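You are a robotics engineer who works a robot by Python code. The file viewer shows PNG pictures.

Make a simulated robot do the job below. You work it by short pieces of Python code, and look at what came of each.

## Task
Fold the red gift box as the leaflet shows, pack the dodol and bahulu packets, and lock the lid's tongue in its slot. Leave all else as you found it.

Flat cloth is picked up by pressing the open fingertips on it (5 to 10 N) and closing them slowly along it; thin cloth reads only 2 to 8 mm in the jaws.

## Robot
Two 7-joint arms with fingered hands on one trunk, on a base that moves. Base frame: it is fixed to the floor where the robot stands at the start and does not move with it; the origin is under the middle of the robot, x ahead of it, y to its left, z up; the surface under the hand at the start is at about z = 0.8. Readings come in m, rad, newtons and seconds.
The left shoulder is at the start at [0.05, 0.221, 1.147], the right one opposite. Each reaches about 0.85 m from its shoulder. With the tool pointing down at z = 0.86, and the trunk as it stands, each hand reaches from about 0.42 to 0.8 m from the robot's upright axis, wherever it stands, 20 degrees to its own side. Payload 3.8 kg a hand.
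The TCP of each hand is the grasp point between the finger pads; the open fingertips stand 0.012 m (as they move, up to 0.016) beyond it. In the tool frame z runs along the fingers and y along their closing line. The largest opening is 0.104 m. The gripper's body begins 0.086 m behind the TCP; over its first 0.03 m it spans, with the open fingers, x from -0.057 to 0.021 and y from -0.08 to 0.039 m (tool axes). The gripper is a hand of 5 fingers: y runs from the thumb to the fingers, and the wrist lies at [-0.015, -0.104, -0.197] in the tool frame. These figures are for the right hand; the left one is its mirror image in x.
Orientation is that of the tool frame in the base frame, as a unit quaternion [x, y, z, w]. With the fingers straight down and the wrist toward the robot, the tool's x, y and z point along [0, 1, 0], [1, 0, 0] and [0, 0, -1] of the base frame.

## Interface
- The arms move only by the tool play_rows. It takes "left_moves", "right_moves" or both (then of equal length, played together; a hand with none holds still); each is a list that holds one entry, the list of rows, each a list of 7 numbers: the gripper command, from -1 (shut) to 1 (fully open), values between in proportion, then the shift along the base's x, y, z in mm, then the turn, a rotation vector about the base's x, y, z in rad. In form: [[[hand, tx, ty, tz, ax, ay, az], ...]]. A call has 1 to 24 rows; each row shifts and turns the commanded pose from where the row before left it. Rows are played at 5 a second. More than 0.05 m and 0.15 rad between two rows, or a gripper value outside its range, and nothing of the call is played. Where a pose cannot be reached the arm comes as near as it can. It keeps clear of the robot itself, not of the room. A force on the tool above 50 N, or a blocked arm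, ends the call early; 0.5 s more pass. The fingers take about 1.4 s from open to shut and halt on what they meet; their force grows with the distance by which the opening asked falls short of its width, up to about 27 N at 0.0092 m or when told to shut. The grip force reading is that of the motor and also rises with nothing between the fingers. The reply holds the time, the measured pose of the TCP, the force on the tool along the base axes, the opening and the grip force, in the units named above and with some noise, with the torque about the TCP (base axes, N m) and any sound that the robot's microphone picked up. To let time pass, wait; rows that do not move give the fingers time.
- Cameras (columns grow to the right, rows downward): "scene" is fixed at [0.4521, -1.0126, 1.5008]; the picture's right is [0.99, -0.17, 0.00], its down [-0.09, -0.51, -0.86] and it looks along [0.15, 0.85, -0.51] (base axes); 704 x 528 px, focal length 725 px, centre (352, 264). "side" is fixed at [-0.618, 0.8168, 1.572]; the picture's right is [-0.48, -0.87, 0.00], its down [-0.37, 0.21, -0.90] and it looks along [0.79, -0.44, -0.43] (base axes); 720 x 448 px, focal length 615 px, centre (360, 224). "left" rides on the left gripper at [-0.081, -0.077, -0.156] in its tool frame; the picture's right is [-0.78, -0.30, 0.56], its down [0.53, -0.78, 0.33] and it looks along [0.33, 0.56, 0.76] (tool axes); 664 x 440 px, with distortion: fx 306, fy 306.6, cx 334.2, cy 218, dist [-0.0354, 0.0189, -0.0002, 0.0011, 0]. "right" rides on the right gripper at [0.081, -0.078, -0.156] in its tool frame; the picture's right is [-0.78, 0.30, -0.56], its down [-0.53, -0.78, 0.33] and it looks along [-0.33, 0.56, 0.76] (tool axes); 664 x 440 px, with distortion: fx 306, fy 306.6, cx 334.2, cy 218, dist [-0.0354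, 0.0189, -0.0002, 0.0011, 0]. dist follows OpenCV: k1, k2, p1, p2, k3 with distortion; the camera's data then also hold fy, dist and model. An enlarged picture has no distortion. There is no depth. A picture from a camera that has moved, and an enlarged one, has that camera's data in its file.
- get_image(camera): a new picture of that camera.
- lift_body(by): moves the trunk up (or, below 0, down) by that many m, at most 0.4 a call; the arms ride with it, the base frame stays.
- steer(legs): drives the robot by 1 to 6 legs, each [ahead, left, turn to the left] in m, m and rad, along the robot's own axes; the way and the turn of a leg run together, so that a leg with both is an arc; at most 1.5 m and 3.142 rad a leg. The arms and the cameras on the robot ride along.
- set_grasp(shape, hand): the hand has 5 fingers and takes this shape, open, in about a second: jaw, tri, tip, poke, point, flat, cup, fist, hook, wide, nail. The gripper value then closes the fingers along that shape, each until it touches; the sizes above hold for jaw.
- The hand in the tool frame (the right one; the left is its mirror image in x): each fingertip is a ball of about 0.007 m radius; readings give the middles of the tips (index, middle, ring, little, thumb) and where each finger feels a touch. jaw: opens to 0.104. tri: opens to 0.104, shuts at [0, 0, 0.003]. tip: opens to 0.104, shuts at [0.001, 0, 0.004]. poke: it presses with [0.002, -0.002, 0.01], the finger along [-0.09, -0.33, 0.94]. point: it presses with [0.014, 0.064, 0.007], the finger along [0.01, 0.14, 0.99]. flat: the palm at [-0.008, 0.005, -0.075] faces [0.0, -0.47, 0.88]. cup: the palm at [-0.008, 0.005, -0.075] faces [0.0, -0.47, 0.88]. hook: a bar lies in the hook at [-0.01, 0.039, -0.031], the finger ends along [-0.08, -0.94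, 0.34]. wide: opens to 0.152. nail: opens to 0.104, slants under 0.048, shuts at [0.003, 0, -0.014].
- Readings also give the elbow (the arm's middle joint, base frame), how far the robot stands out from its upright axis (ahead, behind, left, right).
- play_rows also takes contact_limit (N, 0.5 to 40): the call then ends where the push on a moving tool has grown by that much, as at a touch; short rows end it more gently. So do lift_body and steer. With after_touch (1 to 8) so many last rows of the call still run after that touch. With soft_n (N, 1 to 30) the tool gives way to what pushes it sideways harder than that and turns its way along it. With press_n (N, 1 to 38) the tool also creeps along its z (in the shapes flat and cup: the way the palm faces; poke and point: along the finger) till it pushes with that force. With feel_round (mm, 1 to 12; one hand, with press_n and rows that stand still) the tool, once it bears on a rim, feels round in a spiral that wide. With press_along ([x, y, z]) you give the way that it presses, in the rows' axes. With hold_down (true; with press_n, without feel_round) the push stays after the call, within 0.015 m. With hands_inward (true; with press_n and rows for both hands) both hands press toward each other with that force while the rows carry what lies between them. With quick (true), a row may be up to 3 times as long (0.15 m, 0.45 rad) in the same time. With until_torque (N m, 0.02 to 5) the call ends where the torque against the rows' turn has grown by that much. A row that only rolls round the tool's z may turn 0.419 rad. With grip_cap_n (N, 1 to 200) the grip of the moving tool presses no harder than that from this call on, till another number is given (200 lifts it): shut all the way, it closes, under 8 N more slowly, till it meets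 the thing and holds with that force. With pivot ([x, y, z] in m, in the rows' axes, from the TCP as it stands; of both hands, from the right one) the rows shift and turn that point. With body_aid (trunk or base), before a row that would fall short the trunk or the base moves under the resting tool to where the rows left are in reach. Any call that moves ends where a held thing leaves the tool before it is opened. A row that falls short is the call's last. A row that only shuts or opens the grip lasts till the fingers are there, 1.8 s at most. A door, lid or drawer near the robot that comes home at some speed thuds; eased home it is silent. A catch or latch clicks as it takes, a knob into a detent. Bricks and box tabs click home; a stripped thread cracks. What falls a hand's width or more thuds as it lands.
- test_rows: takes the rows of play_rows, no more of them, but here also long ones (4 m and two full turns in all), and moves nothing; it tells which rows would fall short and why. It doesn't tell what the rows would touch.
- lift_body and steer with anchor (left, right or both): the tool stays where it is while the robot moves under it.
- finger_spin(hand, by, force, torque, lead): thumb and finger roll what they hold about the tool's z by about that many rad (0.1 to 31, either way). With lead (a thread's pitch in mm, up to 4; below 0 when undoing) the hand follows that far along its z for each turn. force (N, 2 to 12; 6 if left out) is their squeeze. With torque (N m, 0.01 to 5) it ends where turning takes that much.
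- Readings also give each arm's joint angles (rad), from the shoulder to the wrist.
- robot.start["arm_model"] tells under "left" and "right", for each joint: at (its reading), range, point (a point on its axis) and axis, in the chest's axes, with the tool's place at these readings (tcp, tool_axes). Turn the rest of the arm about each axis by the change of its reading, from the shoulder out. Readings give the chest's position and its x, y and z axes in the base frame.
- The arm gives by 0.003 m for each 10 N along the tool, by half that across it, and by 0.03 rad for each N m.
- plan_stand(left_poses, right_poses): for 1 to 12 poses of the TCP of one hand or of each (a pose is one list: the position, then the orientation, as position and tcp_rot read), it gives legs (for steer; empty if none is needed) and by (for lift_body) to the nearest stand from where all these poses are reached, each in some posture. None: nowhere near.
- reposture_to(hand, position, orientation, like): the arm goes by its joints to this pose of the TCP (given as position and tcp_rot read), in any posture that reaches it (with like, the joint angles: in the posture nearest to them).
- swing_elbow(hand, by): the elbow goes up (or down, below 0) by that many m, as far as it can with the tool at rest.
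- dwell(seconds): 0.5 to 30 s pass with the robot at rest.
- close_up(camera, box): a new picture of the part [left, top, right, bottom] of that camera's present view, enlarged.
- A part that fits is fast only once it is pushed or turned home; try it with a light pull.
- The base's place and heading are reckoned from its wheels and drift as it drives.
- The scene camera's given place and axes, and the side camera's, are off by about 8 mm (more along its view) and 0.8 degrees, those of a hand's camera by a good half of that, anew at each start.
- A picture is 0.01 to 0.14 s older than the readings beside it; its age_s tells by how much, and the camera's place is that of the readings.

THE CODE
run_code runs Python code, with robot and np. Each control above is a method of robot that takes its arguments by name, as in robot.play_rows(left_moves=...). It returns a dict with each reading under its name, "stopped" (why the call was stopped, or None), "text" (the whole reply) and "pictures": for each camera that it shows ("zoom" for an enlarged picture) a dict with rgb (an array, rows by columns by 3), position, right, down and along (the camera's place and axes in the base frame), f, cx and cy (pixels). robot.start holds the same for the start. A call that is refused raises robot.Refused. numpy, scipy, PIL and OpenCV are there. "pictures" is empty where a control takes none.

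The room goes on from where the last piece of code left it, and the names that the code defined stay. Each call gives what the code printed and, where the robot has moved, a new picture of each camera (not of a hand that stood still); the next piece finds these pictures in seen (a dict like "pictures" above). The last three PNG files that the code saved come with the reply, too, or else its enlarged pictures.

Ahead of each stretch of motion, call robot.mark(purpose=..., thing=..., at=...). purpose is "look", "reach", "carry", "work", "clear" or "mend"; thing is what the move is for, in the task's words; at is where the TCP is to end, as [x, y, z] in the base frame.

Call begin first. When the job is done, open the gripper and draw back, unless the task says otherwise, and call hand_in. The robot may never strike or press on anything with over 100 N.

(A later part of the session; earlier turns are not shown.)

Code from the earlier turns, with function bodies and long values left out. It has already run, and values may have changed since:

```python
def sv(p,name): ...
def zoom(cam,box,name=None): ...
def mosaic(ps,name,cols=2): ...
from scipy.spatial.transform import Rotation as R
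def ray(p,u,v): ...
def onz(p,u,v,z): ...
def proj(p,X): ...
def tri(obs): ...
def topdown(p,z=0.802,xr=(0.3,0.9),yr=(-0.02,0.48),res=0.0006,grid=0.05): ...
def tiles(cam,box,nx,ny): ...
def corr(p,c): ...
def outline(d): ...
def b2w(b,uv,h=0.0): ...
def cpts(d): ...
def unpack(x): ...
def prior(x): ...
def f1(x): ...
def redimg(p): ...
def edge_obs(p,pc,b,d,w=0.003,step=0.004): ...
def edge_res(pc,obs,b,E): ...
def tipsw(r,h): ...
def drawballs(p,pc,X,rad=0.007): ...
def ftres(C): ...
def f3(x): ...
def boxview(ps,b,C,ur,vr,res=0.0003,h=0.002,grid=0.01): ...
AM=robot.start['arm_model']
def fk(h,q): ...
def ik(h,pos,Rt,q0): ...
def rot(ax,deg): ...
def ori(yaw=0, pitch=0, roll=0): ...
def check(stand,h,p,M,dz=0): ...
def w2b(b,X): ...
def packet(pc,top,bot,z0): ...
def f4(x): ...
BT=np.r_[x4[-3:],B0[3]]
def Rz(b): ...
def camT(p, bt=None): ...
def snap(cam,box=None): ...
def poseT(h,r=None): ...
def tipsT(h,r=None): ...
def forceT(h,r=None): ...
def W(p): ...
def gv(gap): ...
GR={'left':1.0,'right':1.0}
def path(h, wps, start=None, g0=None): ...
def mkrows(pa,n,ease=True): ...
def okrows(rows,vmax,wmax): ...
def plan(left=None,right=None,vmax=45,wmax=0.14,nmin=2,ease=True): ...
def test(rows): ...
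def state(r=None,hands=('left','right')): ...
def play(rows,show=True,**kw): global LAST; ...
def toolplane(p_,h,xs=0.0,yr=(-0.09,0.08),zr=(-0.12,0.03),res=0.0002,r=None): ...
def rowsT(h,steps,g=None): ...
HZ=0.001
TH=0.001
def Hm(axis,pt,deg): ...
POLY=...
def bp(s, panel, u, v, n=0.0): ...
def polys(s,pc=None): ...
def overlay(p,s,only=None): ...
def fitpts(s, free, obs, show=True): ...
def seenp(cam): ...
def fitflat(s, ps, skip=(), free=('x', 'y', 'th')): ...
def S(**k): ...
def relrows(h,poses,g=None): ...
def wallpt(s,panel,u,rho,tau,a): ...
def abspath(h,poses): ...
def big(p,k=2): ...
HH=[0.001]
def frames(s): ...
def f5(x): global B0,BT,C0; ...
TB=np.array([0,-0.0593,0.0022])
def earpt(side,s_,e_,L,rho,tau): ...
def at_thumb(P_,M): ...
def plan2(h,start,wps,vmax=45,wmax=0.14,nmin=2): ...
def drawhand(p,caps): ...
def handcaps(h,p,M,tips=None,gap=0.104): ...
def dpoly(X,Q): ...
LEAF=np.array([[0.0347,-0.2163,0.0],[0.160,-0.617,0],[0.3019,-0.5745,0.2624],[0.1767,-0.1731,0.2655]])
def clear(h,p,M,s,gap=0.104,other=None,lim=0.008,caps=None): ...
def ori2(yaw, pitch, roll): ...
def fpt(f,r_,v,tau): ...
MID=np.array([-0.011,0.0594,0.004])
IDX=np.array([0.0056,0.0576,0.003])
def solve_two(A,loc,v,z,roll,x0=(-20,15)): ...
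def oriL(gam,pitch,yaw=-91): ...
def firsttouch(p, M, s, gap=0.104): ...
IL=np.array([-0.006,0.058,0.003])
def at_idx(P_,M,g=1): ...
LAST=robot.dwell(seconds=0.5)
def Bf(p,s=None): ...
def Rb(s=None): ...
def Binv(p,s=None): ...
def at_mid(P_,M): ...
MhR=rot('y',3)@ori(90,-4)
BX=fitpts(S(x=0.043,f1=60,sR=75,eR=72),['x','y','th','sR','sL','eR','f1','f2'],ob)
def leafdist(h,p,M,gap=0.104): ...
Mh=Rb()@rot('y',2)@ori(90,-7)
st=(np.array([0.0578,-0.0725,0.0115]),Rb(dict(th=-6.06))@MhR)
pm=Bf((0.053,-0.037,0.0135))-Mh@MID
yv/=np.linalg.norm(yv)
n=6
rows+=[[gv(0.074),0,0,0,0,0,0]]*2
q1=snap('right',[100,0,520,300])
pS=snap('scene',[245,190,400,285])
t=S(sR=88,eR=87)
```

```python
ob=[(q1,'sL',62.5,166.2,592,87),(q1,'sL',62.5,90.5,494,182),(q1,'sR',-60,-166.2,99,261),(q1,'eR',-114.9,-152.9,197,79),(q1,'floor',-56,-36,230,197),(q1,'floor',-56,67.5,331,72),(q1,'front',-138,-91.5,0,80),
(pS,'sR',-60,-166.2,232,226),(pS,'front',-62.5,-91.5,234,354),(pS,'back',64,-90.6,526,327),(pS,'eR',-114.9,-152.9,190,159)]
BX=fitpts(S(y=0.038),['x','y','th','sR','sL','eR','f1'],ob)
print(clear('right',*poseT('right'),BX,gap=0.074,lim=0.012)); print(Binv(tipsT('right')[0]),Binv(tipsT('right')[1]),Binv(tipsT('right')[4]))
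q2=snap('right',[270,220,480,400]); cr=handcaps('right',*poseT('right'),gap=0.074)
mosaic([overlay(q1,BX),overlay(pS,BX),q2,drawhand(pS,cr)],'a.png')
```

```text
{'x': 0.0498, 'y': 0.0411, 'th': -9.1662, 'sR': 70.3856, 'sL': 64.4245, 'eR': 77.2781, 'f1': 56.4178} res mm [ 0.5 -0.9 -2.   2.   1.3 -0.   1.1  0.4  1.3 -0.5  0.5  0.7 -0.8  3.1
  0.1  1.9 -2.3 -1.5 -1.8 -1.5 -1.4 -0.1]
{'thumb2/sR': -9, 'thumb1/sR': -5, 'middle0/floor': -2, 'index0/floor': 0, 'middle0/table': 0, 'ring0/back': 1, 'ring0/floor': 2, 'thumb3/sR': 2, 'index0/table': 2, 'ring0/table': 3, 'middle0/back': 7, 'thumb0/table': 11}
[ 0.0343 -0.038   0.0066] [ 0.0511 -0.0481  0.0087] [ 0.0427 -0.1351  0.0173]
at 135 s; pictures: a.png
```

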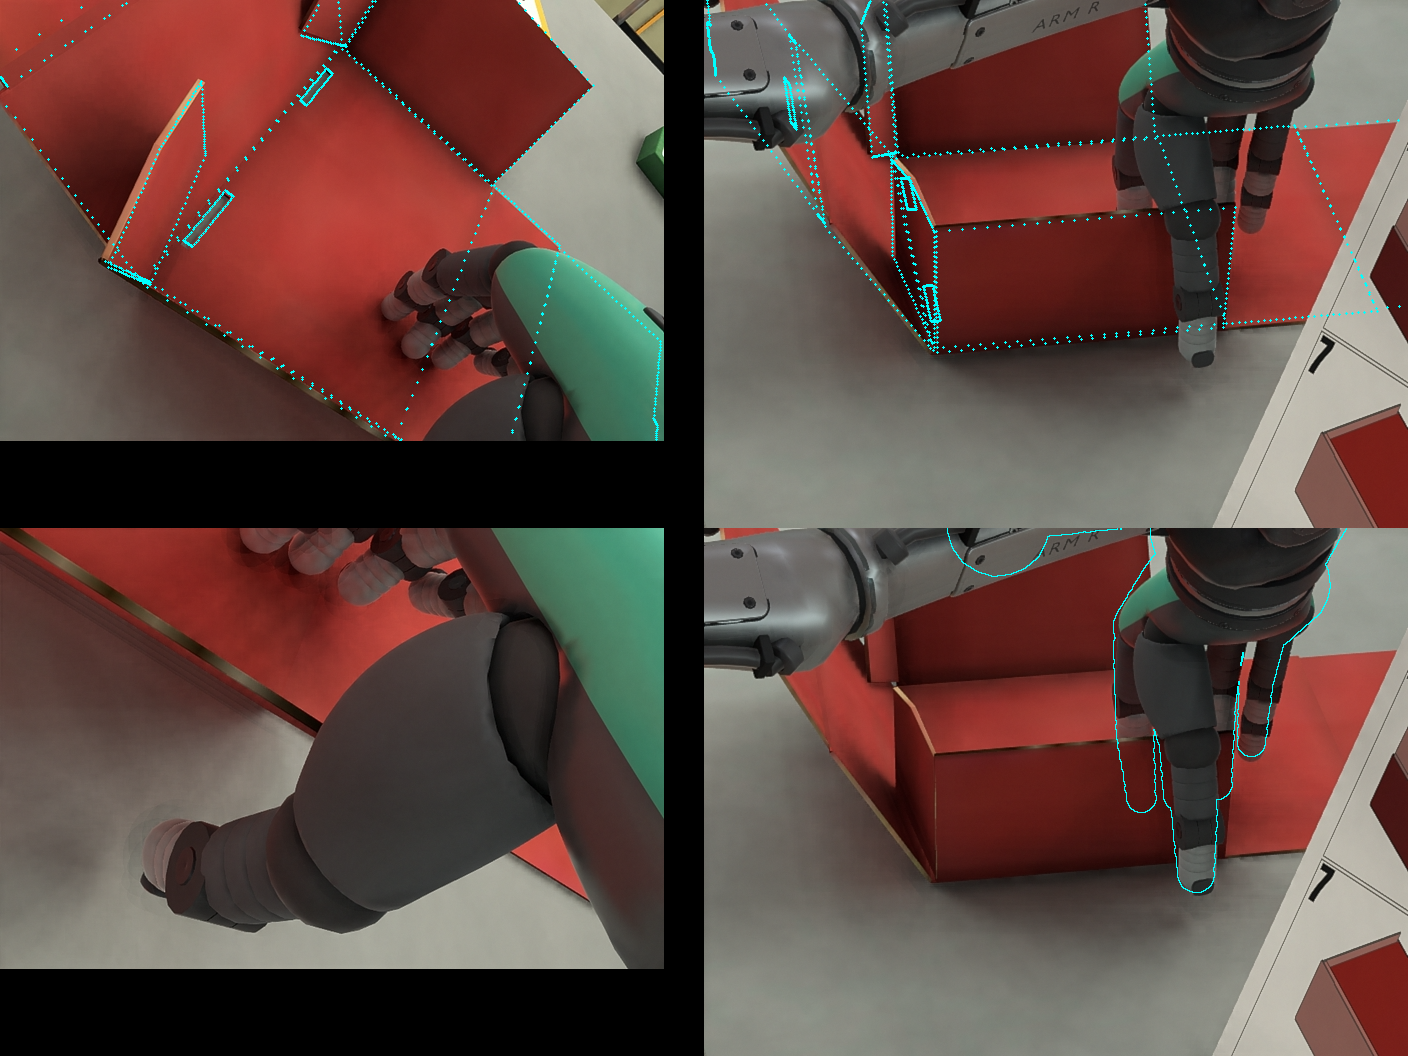

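```python
robot.mark(purpose='work',thing='right side wall of the red gift box',at=W(poseT('right')[0]+yv*0.007))
n=6; rows=[]
for i in range(n): rows.append([gv(0.074-0.028*(i+1)/n),*map(float,Rz(BT)@yv*7/n),0,0,0])
rows+=[[gv(0.046),0,0,0,0,0,0]]*2
play({'right':rows},press_n=12,hold_down=True)
print(LAST['right_fingertips']); print(Binv(tipsT('right')[0]),Binv(tipsT('right')[1]),Binv(tipsT('right')[4]))
q1=snap('right',[60,0,520,330]); pS=snap('scene',[245,190,400,285]); t=S(sR=85,eR=85); mosaic([overlay(q1,t),overlay(pS,t)],'a.png')
```

```text
t 137.2 stopped None
  left tcp [-0.1061  0.117   0.0907] y [-0.19 -0.85  0.5 ] z [ 0.28 -0.53 -0.8 ] F [-1.   0.5  0.1] gap 0.0944 grip 0.0 q [0.283, 0.475, -0.035, 1.892, 1.651, -1.442, -1.45]
     index [-0.1221  0.067   0.1156] thumb [-0.0945  0.1663  0.0603]
  right tcp [ 0.0771 -0.0488  0.0155] y [ 0.12  0.99 -0.11] z [-0.04 -0.11 -0.99] F [-1.2 -4.3 14.7] gap 0.0452 grip 0.0 q [1.311, 0.108, -0.925, 0.602, 1.356, -1.33, -1.136]
     index [ 0.0745 -0.0221  0.0097] thumb [ 0.0734 -0.0798  0.0156]
   ['left_mean force: [-0.06, 0.06, -0.2]', 'right_mean force: [-0.12, -2.78, 11.46]', 'right_still pressing with: 12', 'right_touch: [[0.009, 0.0285, 0.0111], [-0.0132, 0.026, 0.012], -, -, -]', "right joints allow a turn about the tool's z of: [2.443, 0.0]"]
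[[0.0058, 0.0267, 0.0029], [-0.0105, 0.0279, 0.0036], [-0.0279, 0.03, 0.0003], [-0.0423, 0.0318, -0.0116], [-0.0003, -0.031, 0.0034]]
[ 0.0345 -0.0584  0.0097] [ 0.0507 -0.0568  0.0084] [ 0.0426 -0.1156  0.0156]
at 137 s; pictures: scene, right, side, a.png
```

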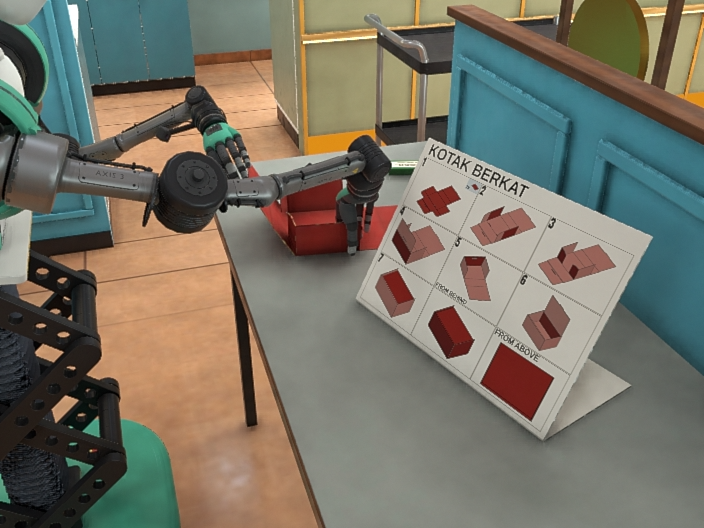

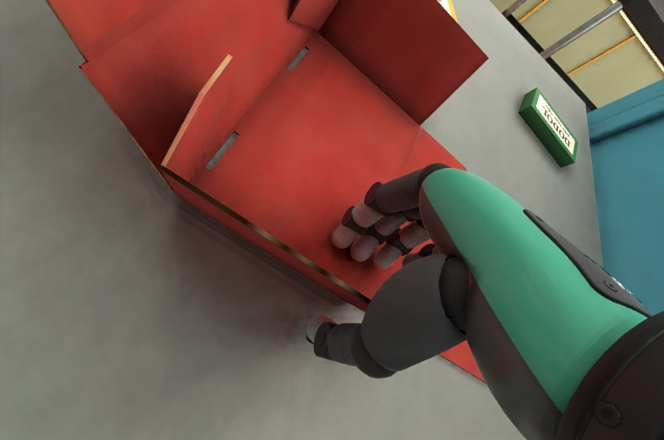

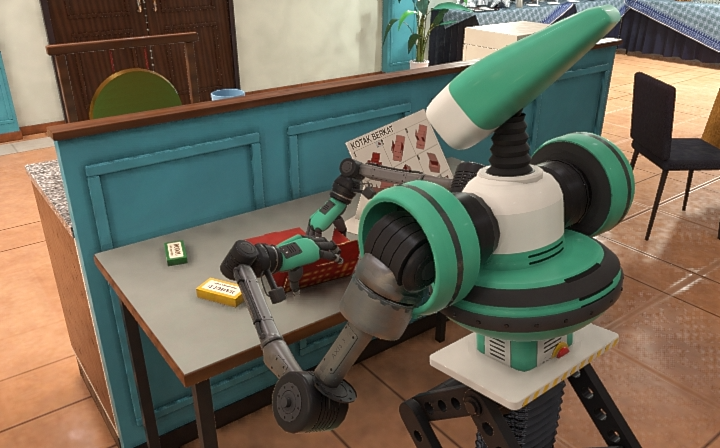

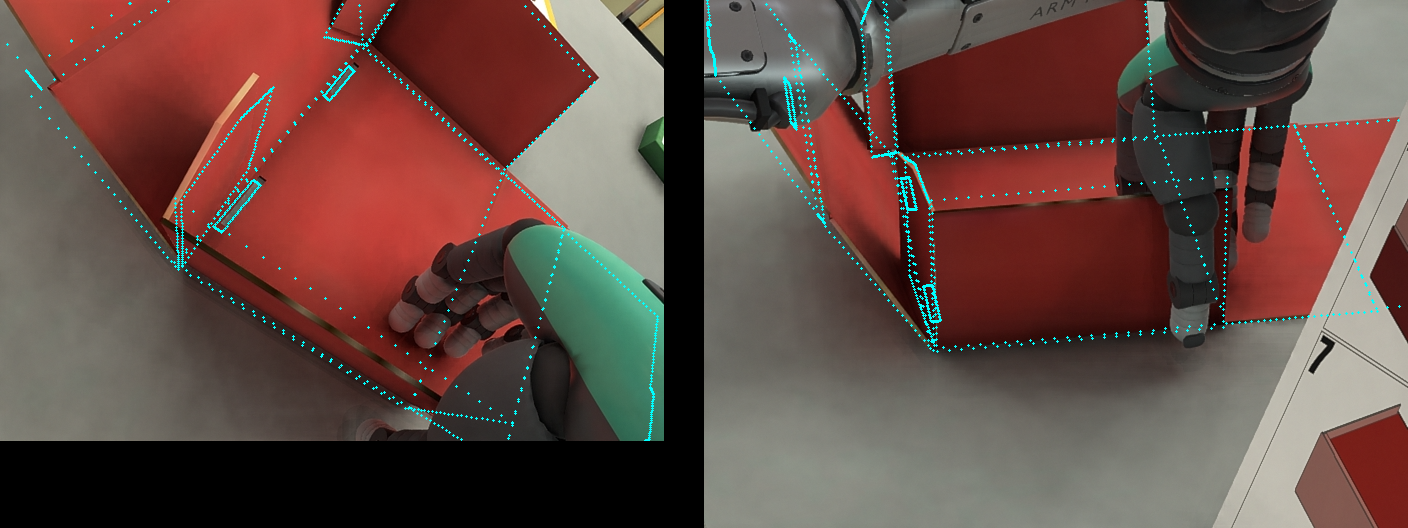

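```python
robot.mark(purpose='work',thing='right side wall of the red gift box',at=W(poseT('right')[0]+yv*0.008))
n=5; rows=[]
for i in range(n): rows.append([gv(0.046-0.022*(i+1)/n),*map(float,Rz(BT)@yv*8/n),0,0,0])
rows+=[[gv(0.024),0,0,0,0,0,0]]*2
play({'right':rows},press_n=12,hold_down=True)
print(LAST['right_fingertips']); print(Binv(tipsT('right')[0]),Binv(tipsT('right')[1]),Binv(tipsT('right')[4]))
q1=snap('right',[60,0,520,330]); pS=snap('scene',[245,190,400,285]); t=S(sR=88,eR=85,y=0.046); mosaic([overlay(q1,t),overlay(pS,t),q1,pS],'a.png')
```

```text
t 139.5 stopped None
  left tcp [-0.1058  0.1177  0.0905] y [-0.19 -0.85  0.5 ] z [ 0.28 -0.53 -0.8 ] F [-0.7 -0.1 -0.8] gap 0.0944 grip 0.0 q [0.283, 0.475, -0.035, 1.892, 1.651, -1.442, -1.45]
     index [-0.1218  0.0677  0.1154] thumb [-0.0942  0.167   0.0601]
  right tcp [ 0.0788 -0.039   0.0105] y [ 0.12  0.99 -0.12] z [-0.04 -0.12 -0.99] F [ 1.7 -0.9 12.1] gap 0.0167 grip 1.5 q [1.321, 0.072, -0.929, 0.553, 1.349, -1.314, -1.148]
     index [ 0.0744 -0.0315  0.0086] thumb [ 0.0765 -0.0531  0.0103]
   ['left_mean force: [-0.28, -0.16, 0.02]', 'right_mean force: [0.3, -0.85, 11.11]', 'right_still pressing with: 12', 'right_touch: [[0.0081, 0.007, 0.0098], [-0.01, 0.0078, 0.009], -, -, -]', "right joints allow a turn about the tool's z of: [2.443, 0.0]"]
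[[0.0052, 0.007, 0.0012], [-0.0104, 0.0111, 0.0013], [-0.0287, 0.0099, 0.0003], [-0.0422, 0.012, -0.0115], [0.0005, -0.0142, 0.0019]]
[ 0.0359 -0.0678  0.0086] [ 0.0513 -0.0632  0.0076] [ 0.0414 -0.0888  0.0103]
at 140 s; pictures: scene, right, side, a.png
```

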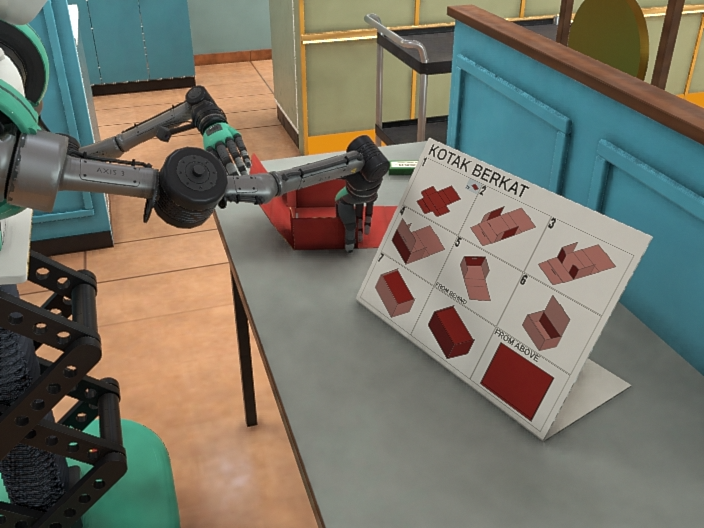

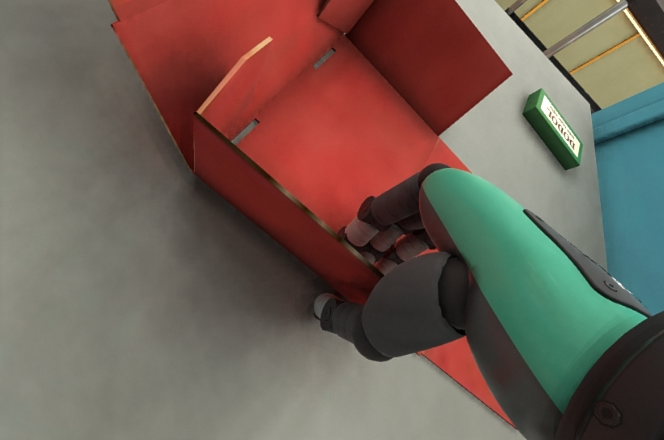

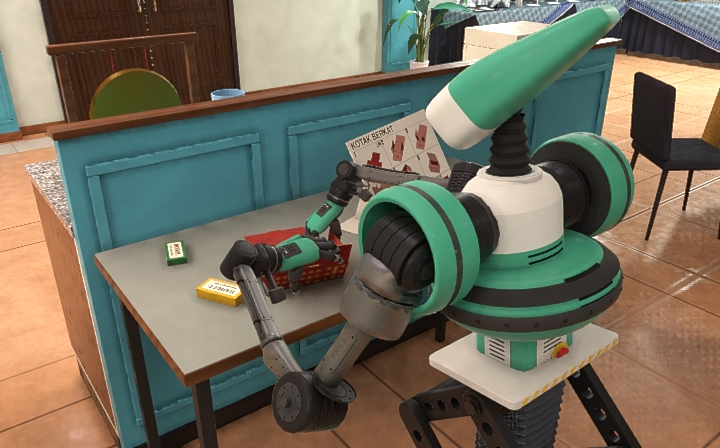

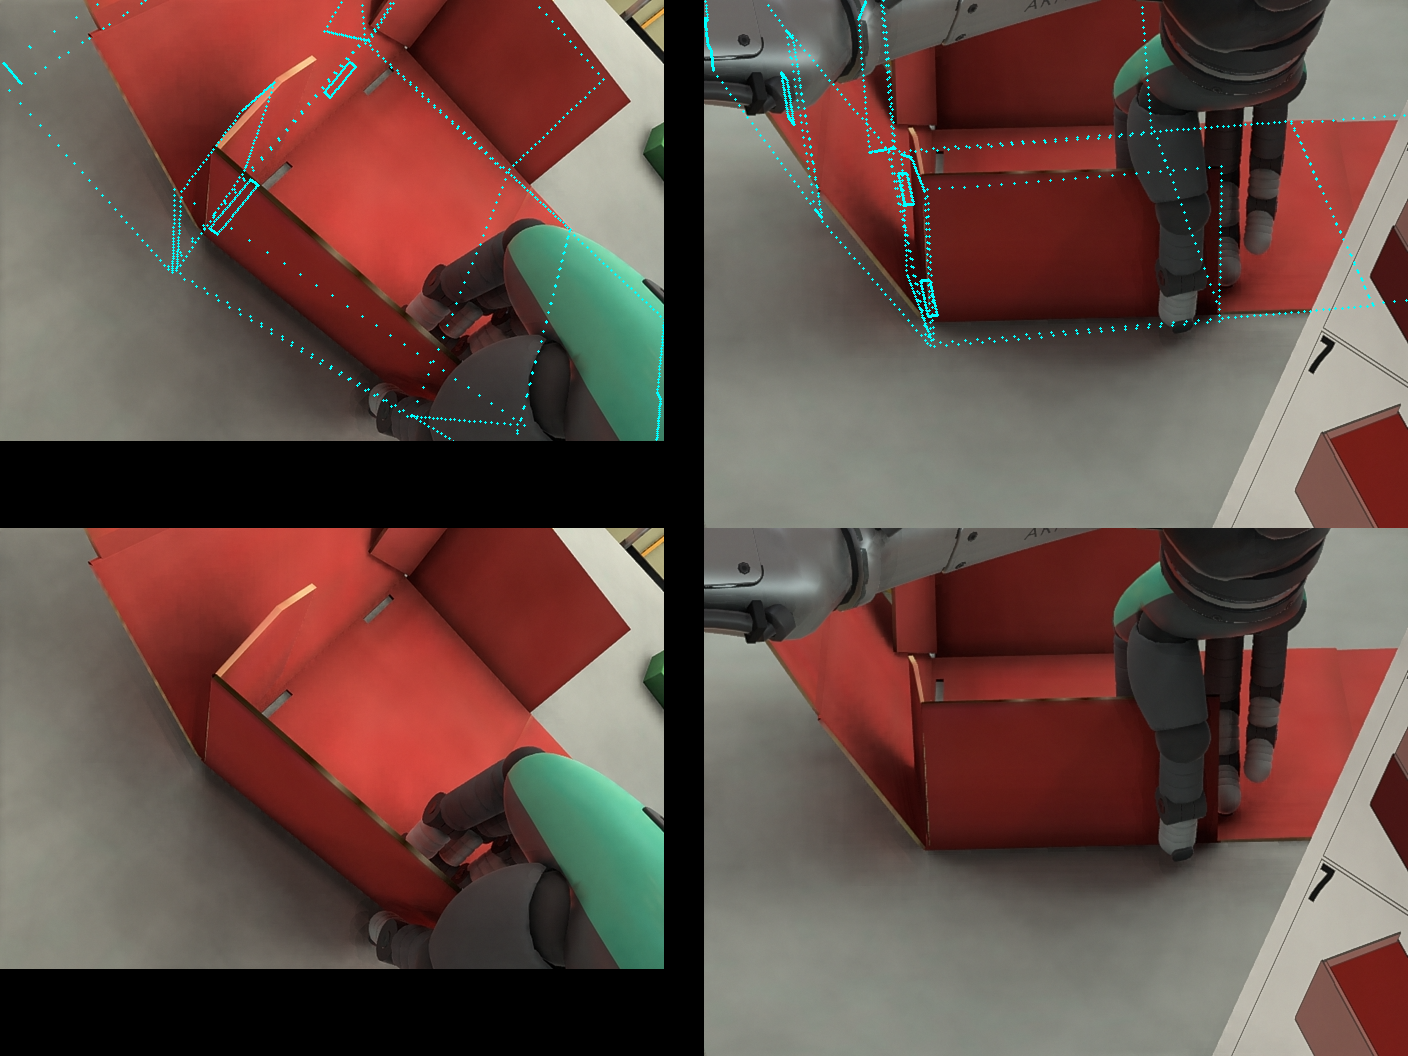

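```python
import inspect
print(BX)
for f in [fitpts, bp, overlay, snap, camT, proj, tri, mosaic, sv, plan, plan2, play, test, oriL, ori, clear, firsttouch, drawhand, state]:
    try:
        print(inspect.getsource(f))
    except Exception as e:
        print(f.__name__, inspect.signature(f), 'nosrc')
state()
```

```text
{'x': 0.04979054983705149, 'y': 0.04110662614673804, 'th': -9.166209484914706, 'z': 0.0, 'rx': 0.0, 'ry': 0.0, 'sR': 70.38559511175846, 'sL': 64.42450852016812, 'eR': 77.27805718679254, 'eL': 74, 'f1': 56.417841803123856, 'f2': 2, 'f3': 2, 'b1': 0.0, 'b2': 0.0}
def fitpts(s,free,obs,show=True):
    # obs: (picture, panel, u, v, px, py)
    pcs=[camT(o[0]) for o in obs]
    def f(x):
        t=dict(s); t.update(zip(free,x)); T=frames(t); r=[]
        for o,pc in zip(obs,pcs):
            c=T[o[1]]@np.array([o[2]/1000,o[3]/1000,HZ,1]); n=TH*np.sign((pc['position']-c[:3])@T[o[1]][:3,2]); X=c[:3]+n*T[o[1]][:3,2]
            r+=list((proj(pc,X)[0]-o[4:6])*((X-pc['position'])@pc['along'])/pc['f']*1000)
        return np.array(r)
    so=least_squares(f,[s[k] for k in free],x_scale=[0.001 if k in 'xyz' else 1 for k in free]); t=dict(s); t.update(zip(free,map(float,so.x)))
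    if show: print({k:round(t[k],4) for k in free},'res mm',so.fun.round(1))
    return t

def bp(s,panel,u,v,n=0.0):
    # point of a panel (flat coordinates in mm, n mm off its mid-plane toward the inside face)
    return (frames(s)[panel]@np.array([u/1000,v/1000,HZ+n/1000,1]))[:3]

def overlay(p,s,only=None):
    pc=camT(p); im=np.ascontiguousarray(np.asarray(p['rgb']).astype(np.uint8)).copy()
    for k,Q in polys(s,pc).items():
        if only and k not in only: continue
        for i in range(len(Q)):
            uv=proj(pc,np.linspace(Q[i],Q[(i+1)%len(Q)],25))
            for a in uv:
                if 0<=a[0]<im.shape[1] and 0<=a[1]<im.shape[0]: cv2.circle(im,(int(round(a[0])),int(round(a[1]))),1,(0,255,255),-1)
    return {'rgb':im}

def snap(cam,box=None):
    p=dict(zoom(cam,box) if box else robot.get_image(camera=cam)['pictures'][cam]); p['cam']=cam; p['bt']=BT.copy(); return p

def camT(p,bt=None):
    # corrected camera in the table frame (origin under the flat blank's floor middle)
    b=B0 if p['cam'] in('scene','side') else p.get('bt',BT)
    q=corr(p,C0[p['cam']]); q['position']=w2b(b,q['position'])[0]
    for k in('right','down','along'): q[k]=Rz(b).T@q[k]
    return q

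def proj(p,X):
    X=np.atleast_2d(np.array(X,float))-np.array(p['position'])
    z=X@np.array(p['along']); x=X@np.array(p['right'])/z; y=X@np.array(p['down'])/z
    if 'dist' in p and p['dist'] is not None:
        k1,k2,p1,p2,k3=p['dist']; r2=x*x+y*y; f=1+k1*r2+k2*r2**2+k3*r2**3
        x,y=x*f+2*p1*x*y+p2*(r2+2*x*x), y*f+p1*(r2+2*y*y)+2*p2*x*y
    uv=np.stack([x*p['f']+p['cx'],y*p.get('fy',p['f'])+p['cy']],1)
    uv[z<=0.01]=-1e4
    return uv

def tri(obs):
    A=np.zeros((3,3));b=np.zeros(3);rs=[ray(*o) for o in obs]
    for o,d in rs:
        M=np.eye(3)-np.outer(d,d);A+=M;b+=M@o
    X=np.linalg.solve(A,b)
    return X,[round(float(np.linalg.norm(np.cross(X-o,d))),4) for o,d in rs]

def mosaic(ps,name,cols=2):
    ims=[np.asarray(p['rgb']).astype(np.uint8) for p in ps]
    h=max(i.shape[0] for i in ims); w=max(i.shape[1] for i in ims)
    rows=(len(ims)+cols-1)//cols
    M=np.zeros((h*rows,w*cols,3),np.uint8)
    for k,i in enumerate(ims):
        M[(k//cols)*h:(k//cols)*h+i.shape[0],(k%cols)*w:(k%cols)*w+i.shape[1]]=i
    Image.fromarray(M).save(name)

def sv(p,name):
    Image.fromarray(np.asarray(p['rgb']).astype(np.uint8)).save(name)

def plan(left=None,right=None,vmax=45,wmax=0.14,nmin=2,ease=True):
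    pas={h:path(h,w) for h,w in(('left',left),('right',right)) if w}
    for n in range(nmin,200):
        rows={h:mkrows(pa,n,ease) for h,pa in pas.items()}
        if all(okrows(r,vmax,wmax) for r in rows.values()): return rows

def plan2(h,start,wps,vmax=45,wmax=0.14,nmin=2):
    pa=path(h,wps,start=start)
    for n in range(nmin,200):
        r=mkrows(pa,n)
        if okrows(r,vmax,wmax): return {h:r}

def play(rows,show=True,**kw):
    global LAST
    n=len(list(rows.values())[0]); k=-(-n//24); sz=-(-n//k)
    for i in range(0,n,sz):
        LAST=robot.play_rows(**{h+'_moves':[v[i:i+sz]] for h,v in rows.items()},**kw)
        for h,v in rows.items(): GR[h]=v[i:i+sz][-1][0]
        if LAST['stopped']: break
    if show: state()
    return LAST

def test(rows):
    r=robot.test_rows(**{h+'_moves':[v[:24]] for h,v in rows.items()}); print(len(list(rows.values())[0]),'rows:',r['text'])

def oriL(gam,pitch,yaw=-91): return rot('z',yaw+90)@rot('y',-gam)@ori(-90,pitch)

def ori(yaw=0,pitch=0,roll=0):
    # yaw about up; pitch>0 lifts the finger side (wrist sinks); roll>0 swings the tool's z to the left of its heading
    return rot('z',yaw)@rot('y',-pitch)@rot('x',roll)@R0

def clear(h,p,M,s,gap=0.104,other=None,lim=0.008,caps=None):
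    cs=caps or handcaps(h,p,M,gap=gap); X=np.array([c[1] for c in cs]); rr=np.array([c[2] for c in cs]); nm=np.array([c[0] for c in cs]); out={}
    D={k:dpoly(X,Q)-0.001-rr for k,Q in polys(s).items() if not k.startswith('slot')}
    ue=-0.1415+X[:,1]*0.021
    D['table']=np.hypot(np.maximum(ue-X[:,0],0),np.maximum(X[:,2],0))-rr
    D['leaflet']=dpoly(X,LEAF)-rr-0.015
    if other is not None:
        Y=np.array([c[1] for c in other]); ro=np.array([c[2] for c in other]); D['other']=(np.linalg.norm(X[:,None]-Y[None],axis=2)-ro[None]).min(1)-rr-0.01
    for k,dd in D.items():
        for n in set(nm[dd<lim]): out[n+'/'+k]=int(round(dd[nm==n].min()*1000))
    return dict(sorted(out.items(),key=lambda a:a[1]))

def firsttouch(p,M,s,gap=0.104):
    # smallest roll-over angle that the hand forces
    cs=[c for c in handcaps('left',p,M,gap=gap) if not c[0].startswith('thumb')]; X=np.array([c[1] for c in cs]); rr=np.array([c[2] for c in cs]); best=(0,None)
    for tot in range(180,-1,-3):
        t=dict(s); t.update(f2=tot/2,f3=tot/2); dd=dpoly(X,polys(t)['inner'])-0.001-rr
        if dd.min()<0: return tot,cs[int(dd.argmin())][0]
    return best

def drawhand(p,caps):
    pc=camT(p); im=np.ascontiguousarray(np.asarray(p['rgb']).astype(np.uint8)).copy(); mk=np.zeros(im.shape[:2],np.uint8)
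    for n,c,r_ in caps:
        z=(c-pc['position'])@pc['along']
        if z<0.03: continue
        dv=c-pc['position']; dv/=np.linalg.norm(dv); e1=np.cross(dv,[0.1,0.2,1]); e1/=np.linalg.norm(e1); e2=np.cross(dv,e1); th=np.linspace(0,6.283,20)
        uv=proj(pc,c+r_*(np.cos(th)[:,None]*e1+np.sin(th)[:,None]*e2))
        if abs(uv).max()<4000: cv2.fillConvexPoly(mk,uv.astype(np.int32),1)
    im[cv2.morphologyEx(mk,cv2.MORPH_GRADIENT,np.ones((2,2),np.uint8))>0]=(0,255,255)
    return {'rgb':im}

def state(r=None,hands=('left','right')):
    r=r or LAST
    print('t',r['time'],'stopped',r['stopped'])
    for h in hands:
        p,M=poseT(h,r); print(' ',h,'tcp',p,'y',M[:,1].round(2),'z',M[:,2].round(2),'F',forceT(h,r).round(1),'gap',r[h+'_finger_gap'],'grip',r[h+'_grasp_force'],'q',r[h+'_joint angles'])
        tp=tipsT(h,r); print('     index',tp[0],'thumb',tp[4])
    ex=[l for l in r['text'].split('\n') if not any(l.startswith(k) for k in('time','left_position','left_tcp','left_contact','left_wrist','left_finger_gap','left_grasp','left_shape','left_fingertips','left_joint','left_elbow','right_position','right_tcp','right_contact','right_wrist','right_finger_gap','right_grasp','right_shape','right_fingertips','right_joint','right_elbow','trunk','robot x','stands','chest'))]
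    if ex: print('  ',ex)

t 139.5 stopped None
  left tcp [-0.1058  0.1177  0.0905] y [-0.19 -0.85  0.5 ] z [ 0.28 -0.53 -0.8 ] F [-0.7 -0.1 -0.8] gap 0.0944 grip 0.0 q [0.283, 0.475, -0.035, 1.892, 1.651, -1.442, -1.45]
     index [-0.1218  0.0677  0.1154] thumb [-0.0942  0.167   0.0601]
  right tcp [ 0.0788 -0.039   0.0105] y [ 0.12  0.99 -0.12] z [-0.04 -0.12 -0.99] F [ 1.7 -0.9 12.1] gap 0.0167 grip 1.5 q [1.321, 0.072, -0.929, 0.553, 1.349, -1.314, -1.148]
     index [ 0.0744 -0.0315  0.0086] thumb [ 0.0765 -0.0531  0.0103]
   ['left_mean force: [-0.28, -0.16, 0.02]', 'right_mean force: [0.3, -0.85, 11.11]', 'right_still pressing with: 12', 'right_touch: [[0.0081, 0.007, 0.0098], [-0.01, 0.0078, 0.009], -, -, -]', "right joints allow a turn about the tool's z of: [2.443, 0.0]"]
at 140 s; pictures: none, as the robot has not moved
```

```python
obs=[(q1,'sL',62.5,166.2,631,101),(q1,'sL',62.5,90.5,531,183),(q1,'sR',-60,-166.2,213,148),(q1,'eR',-114.9,-152.9,313,56),(q1,'floor',-56,-36,293,167),(q1,'floor',-56,67.5,393,71),(q1,'front',-138,-91.5,88,36),(q1,'front',-62.5,-91.5,204,232),
(pS,'sR',-60,-166.2,219,175),(pS,'front',-62.5,-91.5,223,321),(pS,'sR',62.5,-166.2,515,167)]
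s0=S(x=0.06,y=0.058,th=-15,sR=88)
s1=fitpts(s0,['x','y','th','sR','sL','eR','f1'],obs)
a=snap('scene',[200,130,460,325]); b=snap('right'); c=snap('left'); d=snap('scene')
mosaic([overlay(a,s1),overlay(b,s1),overlay(c,s1),d],'a.png')
mosaic([a,b,c,snap('side')],'b.png')
```

```text
{'x': 0.0629, 'y': 0.0585, 'th': -15.5412, 'sR': 83.1063, 'sL': 66.2873, 'eR': 82.6152, 'f1': 53.6031} res mm [-0.3  0.2 -2.2  0.9 -0.   0.8 -0.   0.   0.4 -0.6  0.3 -0.1 -0.   0.1
  0.2 -0.3  0.2 -0.5 -0.  -0.8 -0.1 -0.4]
at 143 s; pictures: a.png, b.png
```

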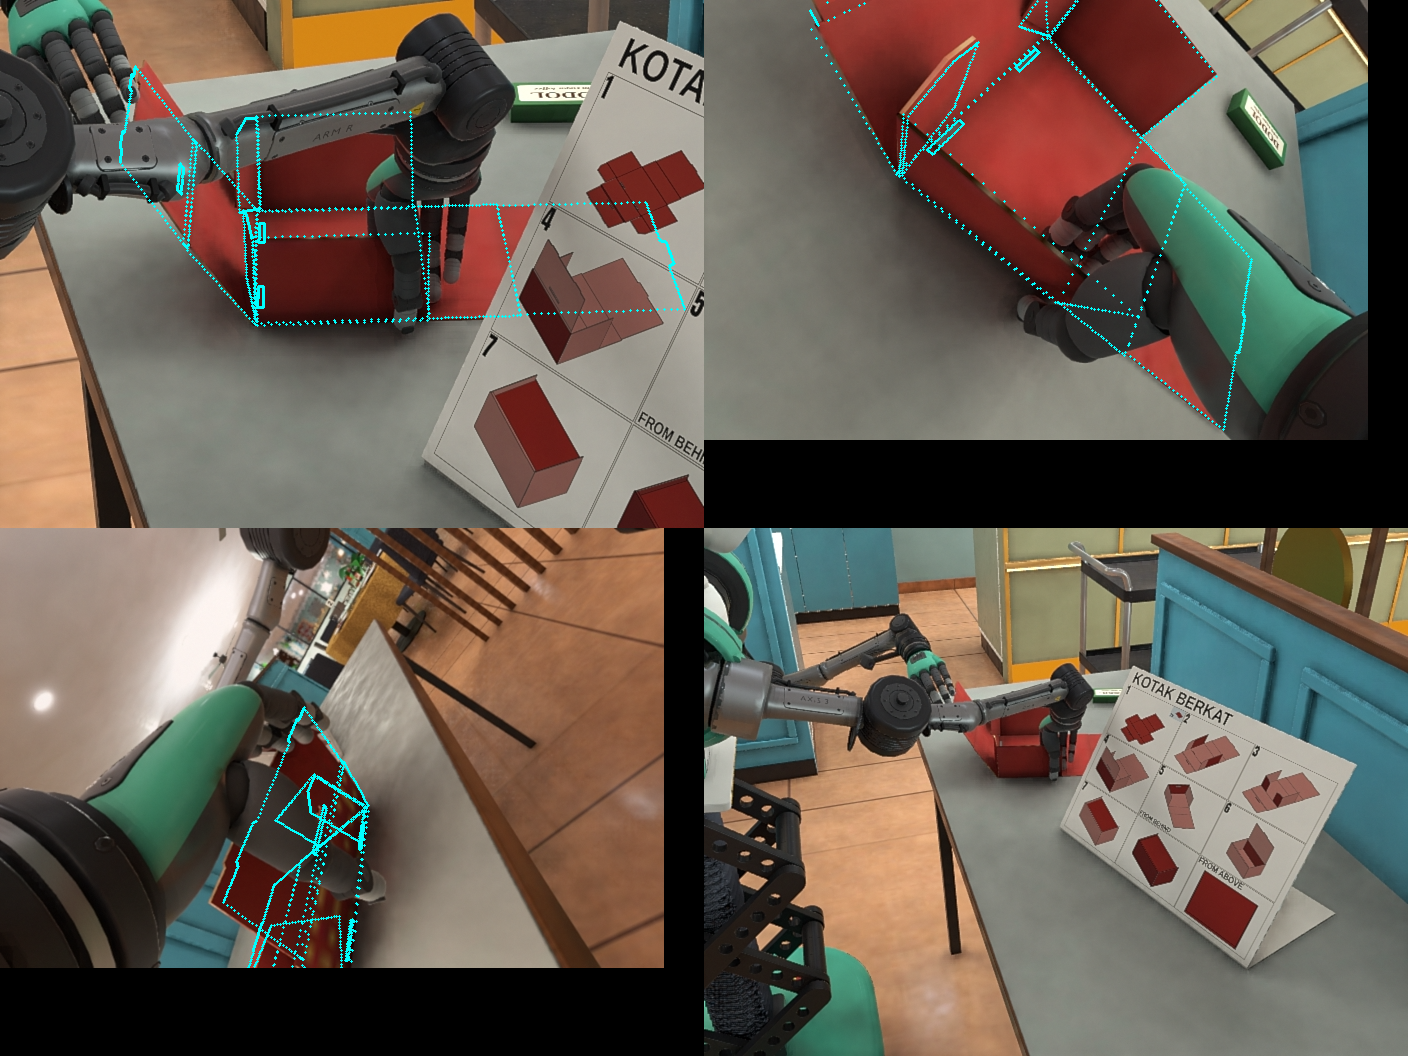

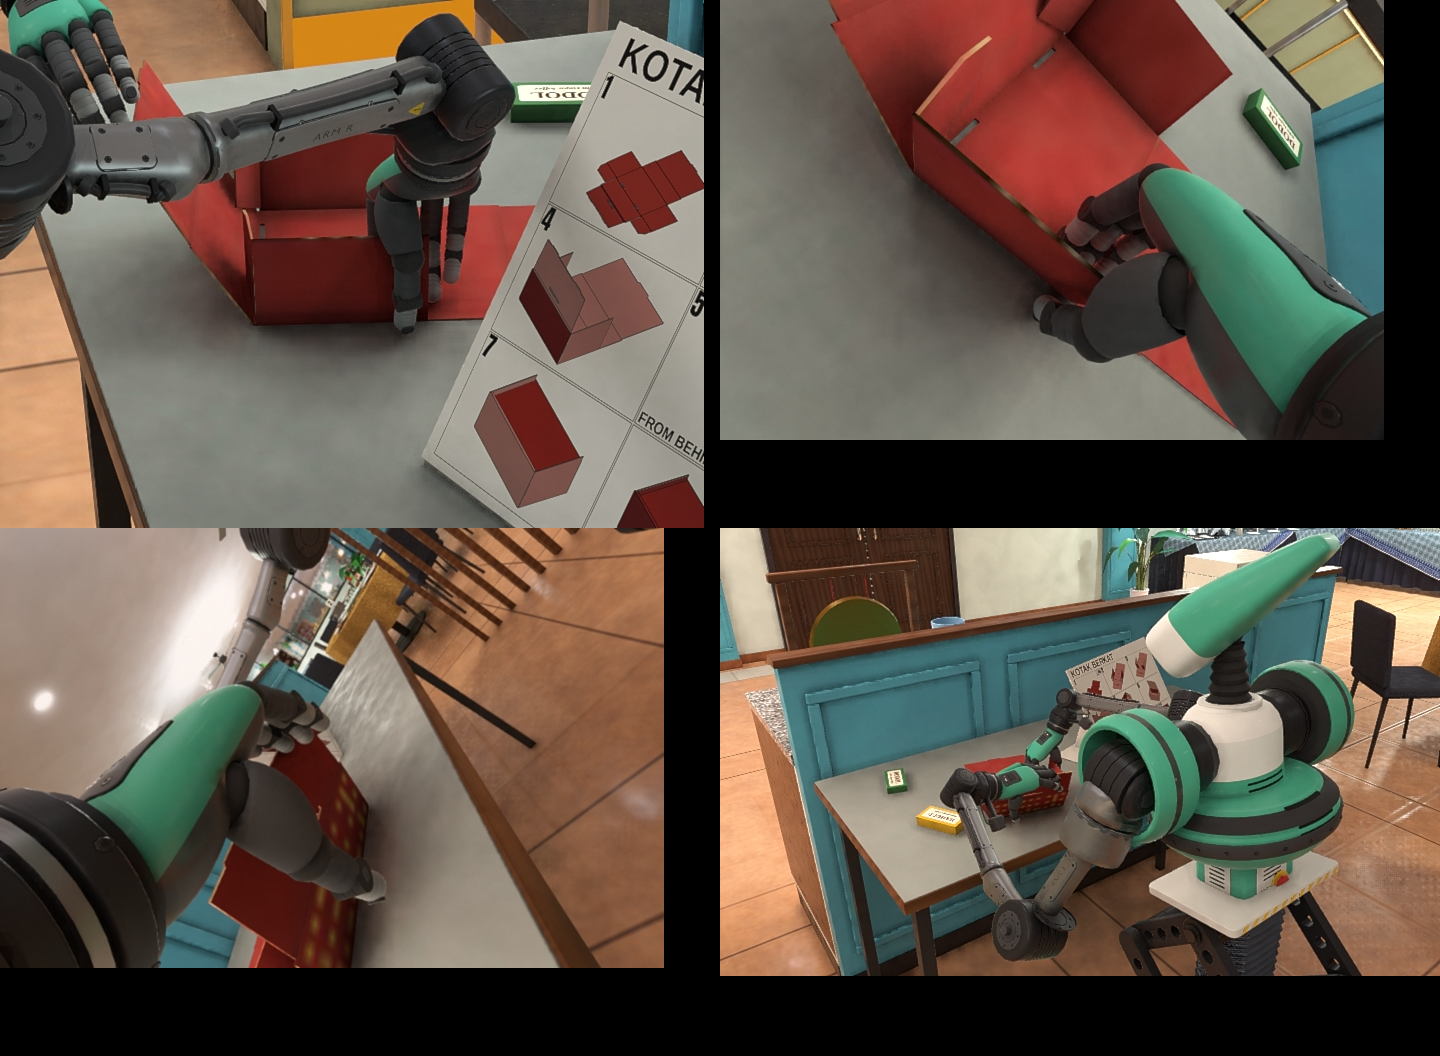

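```python
BX.update(s1)
a=snap('scene',[350,125,660,445]); sv(a,'a.png')
print(TB,MID,IDX,IL)
```

```text
[ 0.     -0.0593  0.0022] [-0.011   0.0594  0.004 ] [0.0056 0.0576 0.003 ] [-0.006  0.058  0.003]
at 145 s; pictures: a.png
```

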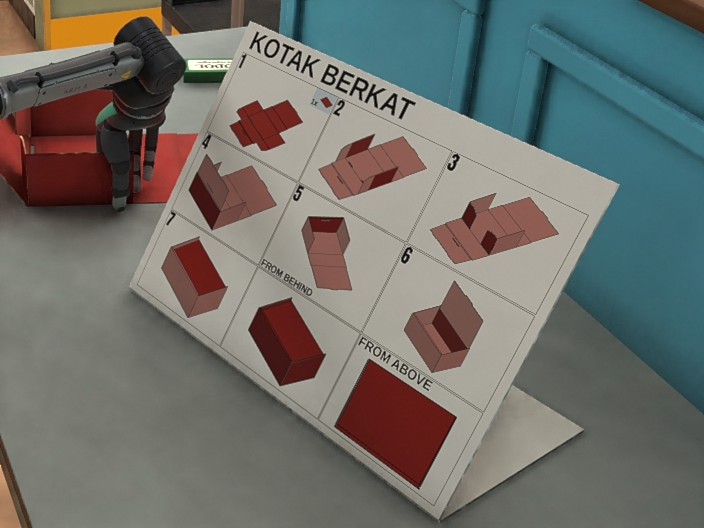

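```python
print(POLY['eL'],POLY['sL'],POLY['inner'],POLY['front'],POLY['lid'],POLY['back'],HZ,TH,HH)
print(np.array(AM['left']['range']).round(2).tolist(), np.array(AM['right']['range']).round(2).tolist())
print('R tips box',[Binv(t).round(4) for t in tipsT('right')])
print('L tips box',[Binv(t).round(4) for t in tipsT('left')])
def reach(h,p,M):
    p0,M0=poseT(h); Z=Rz(BT)
    row=[GR[h],*map(float,Z@(p-p0)*1000),*map(float,Z@R.from_matrix(M@M0.T).as_rotvec())]
    return robot.test_rows(**{h+'_moves':[[row]]})['text']
for yaw in(-90,-80,-70):
  for gam,pitch in((45,25),(30,20),(10,18),(0,18),(-10,18)):
    M=Rb()@oriL(gam,pitch,yaw); p=Bf([-0.04,0.099,0.05])-M@TB
    print(yaw,gam,pitch,reach('left',p,M)[:170])
p,M=poseT('right'); ti=tipsT('right')[0]
for d in(4,7,10):
    Q=R.from_rotvec(np.radians(-d)*(Rb()@[1,0,0])).as_matrix(); print(d,reach('right',ti+Q@(p-ti),Q@M)[:200])
```

```text
[(-60, 93), (-60, 164.8), (-90, 164.8), (-114.9, 152.9), (-114.9, 93)] [(-60, 90.5), (62.5, 90.5), (62.5, 166.2), (-60, 166.2)] [(-143, -88.3), (-217.2, -85.5), (-217.2, -66.5), (-219.5, -64.5), (-219.5, -39), (-217.2, -37), (-217.2, 37), (-219.5, 39), (-219.5, 64.5), (-217.2, 66.5), (-217.2, 85.5), (-143, 88.3)] [(-62.5, -91.5), (-138, -91.5), (-138, 91.5), (-62.5, 91.5)] [(130, -88.5), (250, -87.6), (250, -21), (254.4, -18), (254.4, 18), (250, 21), (250, 87.6), (130, 88.5)] [(64, -90.6), (130, -90.6), (130, 90.6), (64, 90.6)] 0.001 0.001 [0.001]
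[[-1.15, 2.97], [-0.4, 2.57], [-2.57, 2.57], [0.03, 2.51], [-2.86, 2.86], [-2.01, 2.01], [-3.0, 3.0]] [[-1.15, 2.97], [-0.4, 2.57], [-2.57, 2.57], [0.03, 2.51], [-2.86, 2.86], [-2.01, 2.01], [-3.0, 3.0]]
R tips box [array([ 0.0352, -0.0836,  0.0086]), array([ 0.0501, -0.0774,  0.0076]), array([ 0.0683, -0.0758,  0.0083]), array([ 0.0815, -0.0703,  0.0194]), array([ 0.043 , -0.1039,  0.0103])]
L tips box [array([-0.1804, -0.0406,  0.1154]), array([-0.1646, -0.0385,  0.1207]), array([-0.1503, -0.0336,  0.1298]), array([-0.1444, -0.0189,  0.1491]), array([-0.1804,  0.0624,  0.0601])]
-90 45 25 every row is in reach
left fingertips at the last pose, as now bent (base frame): [[0.551, 0.287, 0.882], [0.563, 0.284, 0.893], [0.572, 0.284, 0.908], [0.573, 0.294, 0.9
-90 30 20 every row is in reach
left fingertips at the last pose, as now bent (base frame): [[0.564, 0.282, 0.883], [0.579, 0.278, 0.89], [0.592, 0.277, 0.902], [0.597, 0.286, 0.92
-90 10 18 every row is in reach
left fingertips at the last pose, as now bent (base frame): [[0.577, 0.279, 0.886], [0.594, 0.275, 0.887], [0.609, 0.273, 0.895], [0.622, 0.281, 0.9
-90 0 18 every row is in reach
left fingertips at the last pose, as now bent (base frame): [[0.583, 0.278, 0.888], [0.6, 0.274, 0.886], [0.617, 0.273, 0.89], [0.633, 0.279, 0.907]
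-90 -10 18 left hand would fall short: row 1 (row 1: the arm is stretched; short by 0.011 m and 0.035 rad; the last pose is in reach with the trunk moved by -0.15 m; with body_aid t
-80 45 25 every row is in reach
left fingertips at the last pose, as now bent (base frame): [[0.569, 0.28, 0.882], [0.582, 0.279, 0.893], [0.591, 0.28, 0.908], [0.59, 0.291, 0.93],
-80 30 20 every row is in reach
left fingertips at the last pose, as now bent (base frame): [[0.583, 0.277, 0.883], [0.599, 0.276, 0.89], [0.611, 0.277, 0.902], [0.615, 0.286, 0.92
-80 10 18 every row is in reach
left fingertips at the last pose, as now bent (base frame): [[0.596, 0.276, 0.886], [0.613, 0.275, 0.887], [0.629, 0.276, 0.895], [0.641, 0.286, 0.9
-80 0 18 every row is in reach
left fingertips at the last pose, as now bent (base frame): [[0.602, 0.276, 0.888], [0.62, 0.276, 0.886], [0.637, 0.277, 0.89], [0.651, 0.286, 0.907
-80 -10 18 every row is in reach
left fingertips at the last pose, as now bent (base frame): [[0.609, 0.277, 0.888], [0.625, 0.276, 0.884], [0.643, 0.277, 0.885], [0.66, 0.287, 0.89
-70 45 25 every row is in reach
left fingertips at the last pose, as now bent (base frame): [[0.588, 0.276, 0.882], [0.601, 0.277, 0.893], [0.61, 0.28, 0.908], [0.607, 0.29, 0.93],
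-70 30 20 every row is in reach
left fingertips at the last pose, as now bent (base frame): [[0.603, 0.275, 0.883], [0.618, 0.277, 0.89], [0.63, 0.28, 0.902], [0.633, 0.29, 0.925],
-70 10 18 every row is in reach
left fingertips at the last pose, as now bent (base frame): [[0.616, 0.277, 0.886], [0.633, 0.279, 0.887], [0.648, 0.283, 0.895], [0.658, 0.294, 0.9
-70 0 18 every row is in reach
left fingertips at the last pose, as now bent (base frame): [[0.622, 0.278, 0.888], [0.639, 0.28, 0.886], [0.655, 0.284, 0.89], [0.668, 0.296, 0.907
-70 -10 18 every row is in reach
left fingertips at the last pose, as now bent (base frame): [[0.628, 0.279, 0.888], [0.644, 0.282, 0.884], [0.661, 0.286, 0.885], [0.677, 0.298, 0.8
4 every row is in reach
right fingertips at the last pose, as now bent (base frame): [[0.653, 0.2, 0.803], [0.67, 0.203, 0.801], [0.687, 0.209, 0.8], [0.701, 0.215, 0.811], [0.66, 0.171, 0.806]]
7 every row is in reach
right fingertips at the last pose, as now bent (base frame): [[0.653, 0.2, 0.802], [0.67, 0.203, 0.801], [0.687, 0.209, 0.799], [0.701, 0.215, 0.81], [0.66, 0.171, 0.807]]
10 every row is in reach
right fingertips at the last pose, as now bent (base frame): [[0.653, 0.2, 0.802], [0.67, 0.203, 0.8], [0.687, 0.209, 0.799], [0.701, 0.216, 0.808], [0.66, 0.171, 0.809]]
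at 149 s; pictures: scene, side
```

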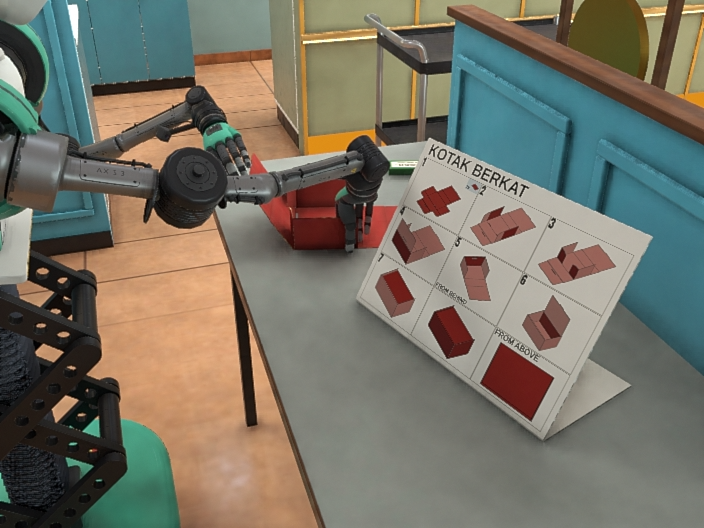

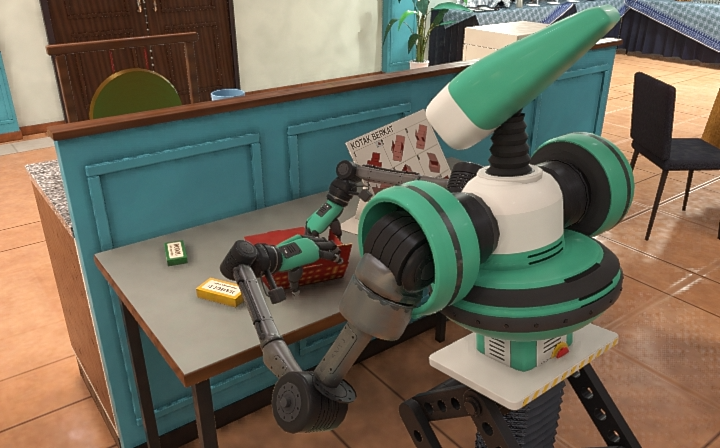

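```python
p,M=poseT('right'); ti=tipsT('right')[0]
poses=[]
for d in np.linspace(0,6.5,4):
    Q=R.from_rotvec(np.radians(-d)*(Rb()@[1,0,0])).as_matrix(); poses.append((ti+Q@(p-ti),Q@M))
poses.append(poses[-1])
print(clear('right',*poses[-1],S(sR=90,f1=90,f2=45,f3=45,eR=90,eL=90,sL=90),gap=0.017,lim=0.012))
robot.mark(purpose='work',thing='right side wall of the gift box',at=W(poses[-1][0]))
play(relrows('right',poses),press_n=12,press_along=[0,0,-1],hold_down=True)
q1=snap('right',[60,0,520,330]); pS=snap('scene',[245,190,400,285])
mosaic([q1,pS,overlay(q1,S(sR=89.5)),overlay(pS,S(sR=89.5))],'a.png')
```

```text
{'thumb2/sR': -7, 'middle0/floor': -5, 'thumb3/sR': -5, 'index0/floor': -3, 'middle0/table': -3, 'ring0/floor': -2, 'ring0/back': -2, 'thumb1/sR': -1, 'index0/table': -1, 'palm/inner': 0, 'ring0/table': 0, 'index1/inner': 1, 'thumb0/sR': 3, 'thumb0/table': 5, 'index0/sR': 6, 'middle0/back': 7, 'thumb0/floor': 10, 'middle0/sR': 10}
t 150.1 stopped None
  left tcp [-0.1067  0.1174  0.0894] y [-0.19 -0.85  0.5 ] z [ 0.28 -0.53 -0.8 ] F [-0.7  0.3 -0.5] gap 0.0944 grip 0.1 q [0.284, 0.475, -0.035, 1.894, 1.651, -1.442, -1.45]
     index [-0.1227  0.0674  0.1144] thumb [-0.0952  0.1667  0.0589]
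  right tcp [ 0.0789 -0.0358  0.0128] y [ 0.11  0.97 -0.23] z [-0.07 -0.22 -0.97] F [ 2.9  2.9 13.8] gap 0.0179 grip 0.6 q [1.433, -0.084, -0.965, 0.262, 1.311, -1.332, -1.208]
     index [ 0.0733 -0.0268  0.0095] thumb [ 0.0765 -0.0536  0.0142]
   ['right_still pressing with: 12', 'right_touch: [[0.0031, 0.0086, 0.0097], [-0.012, 0.0121, 0.0075], -, -, [0.0031, -0.0214, -0.0596]]', "right joints allow a turn about the tool's z of: [2.269, 0.0]"]
at 150 s; pictures: scene, right, side, a.png
```

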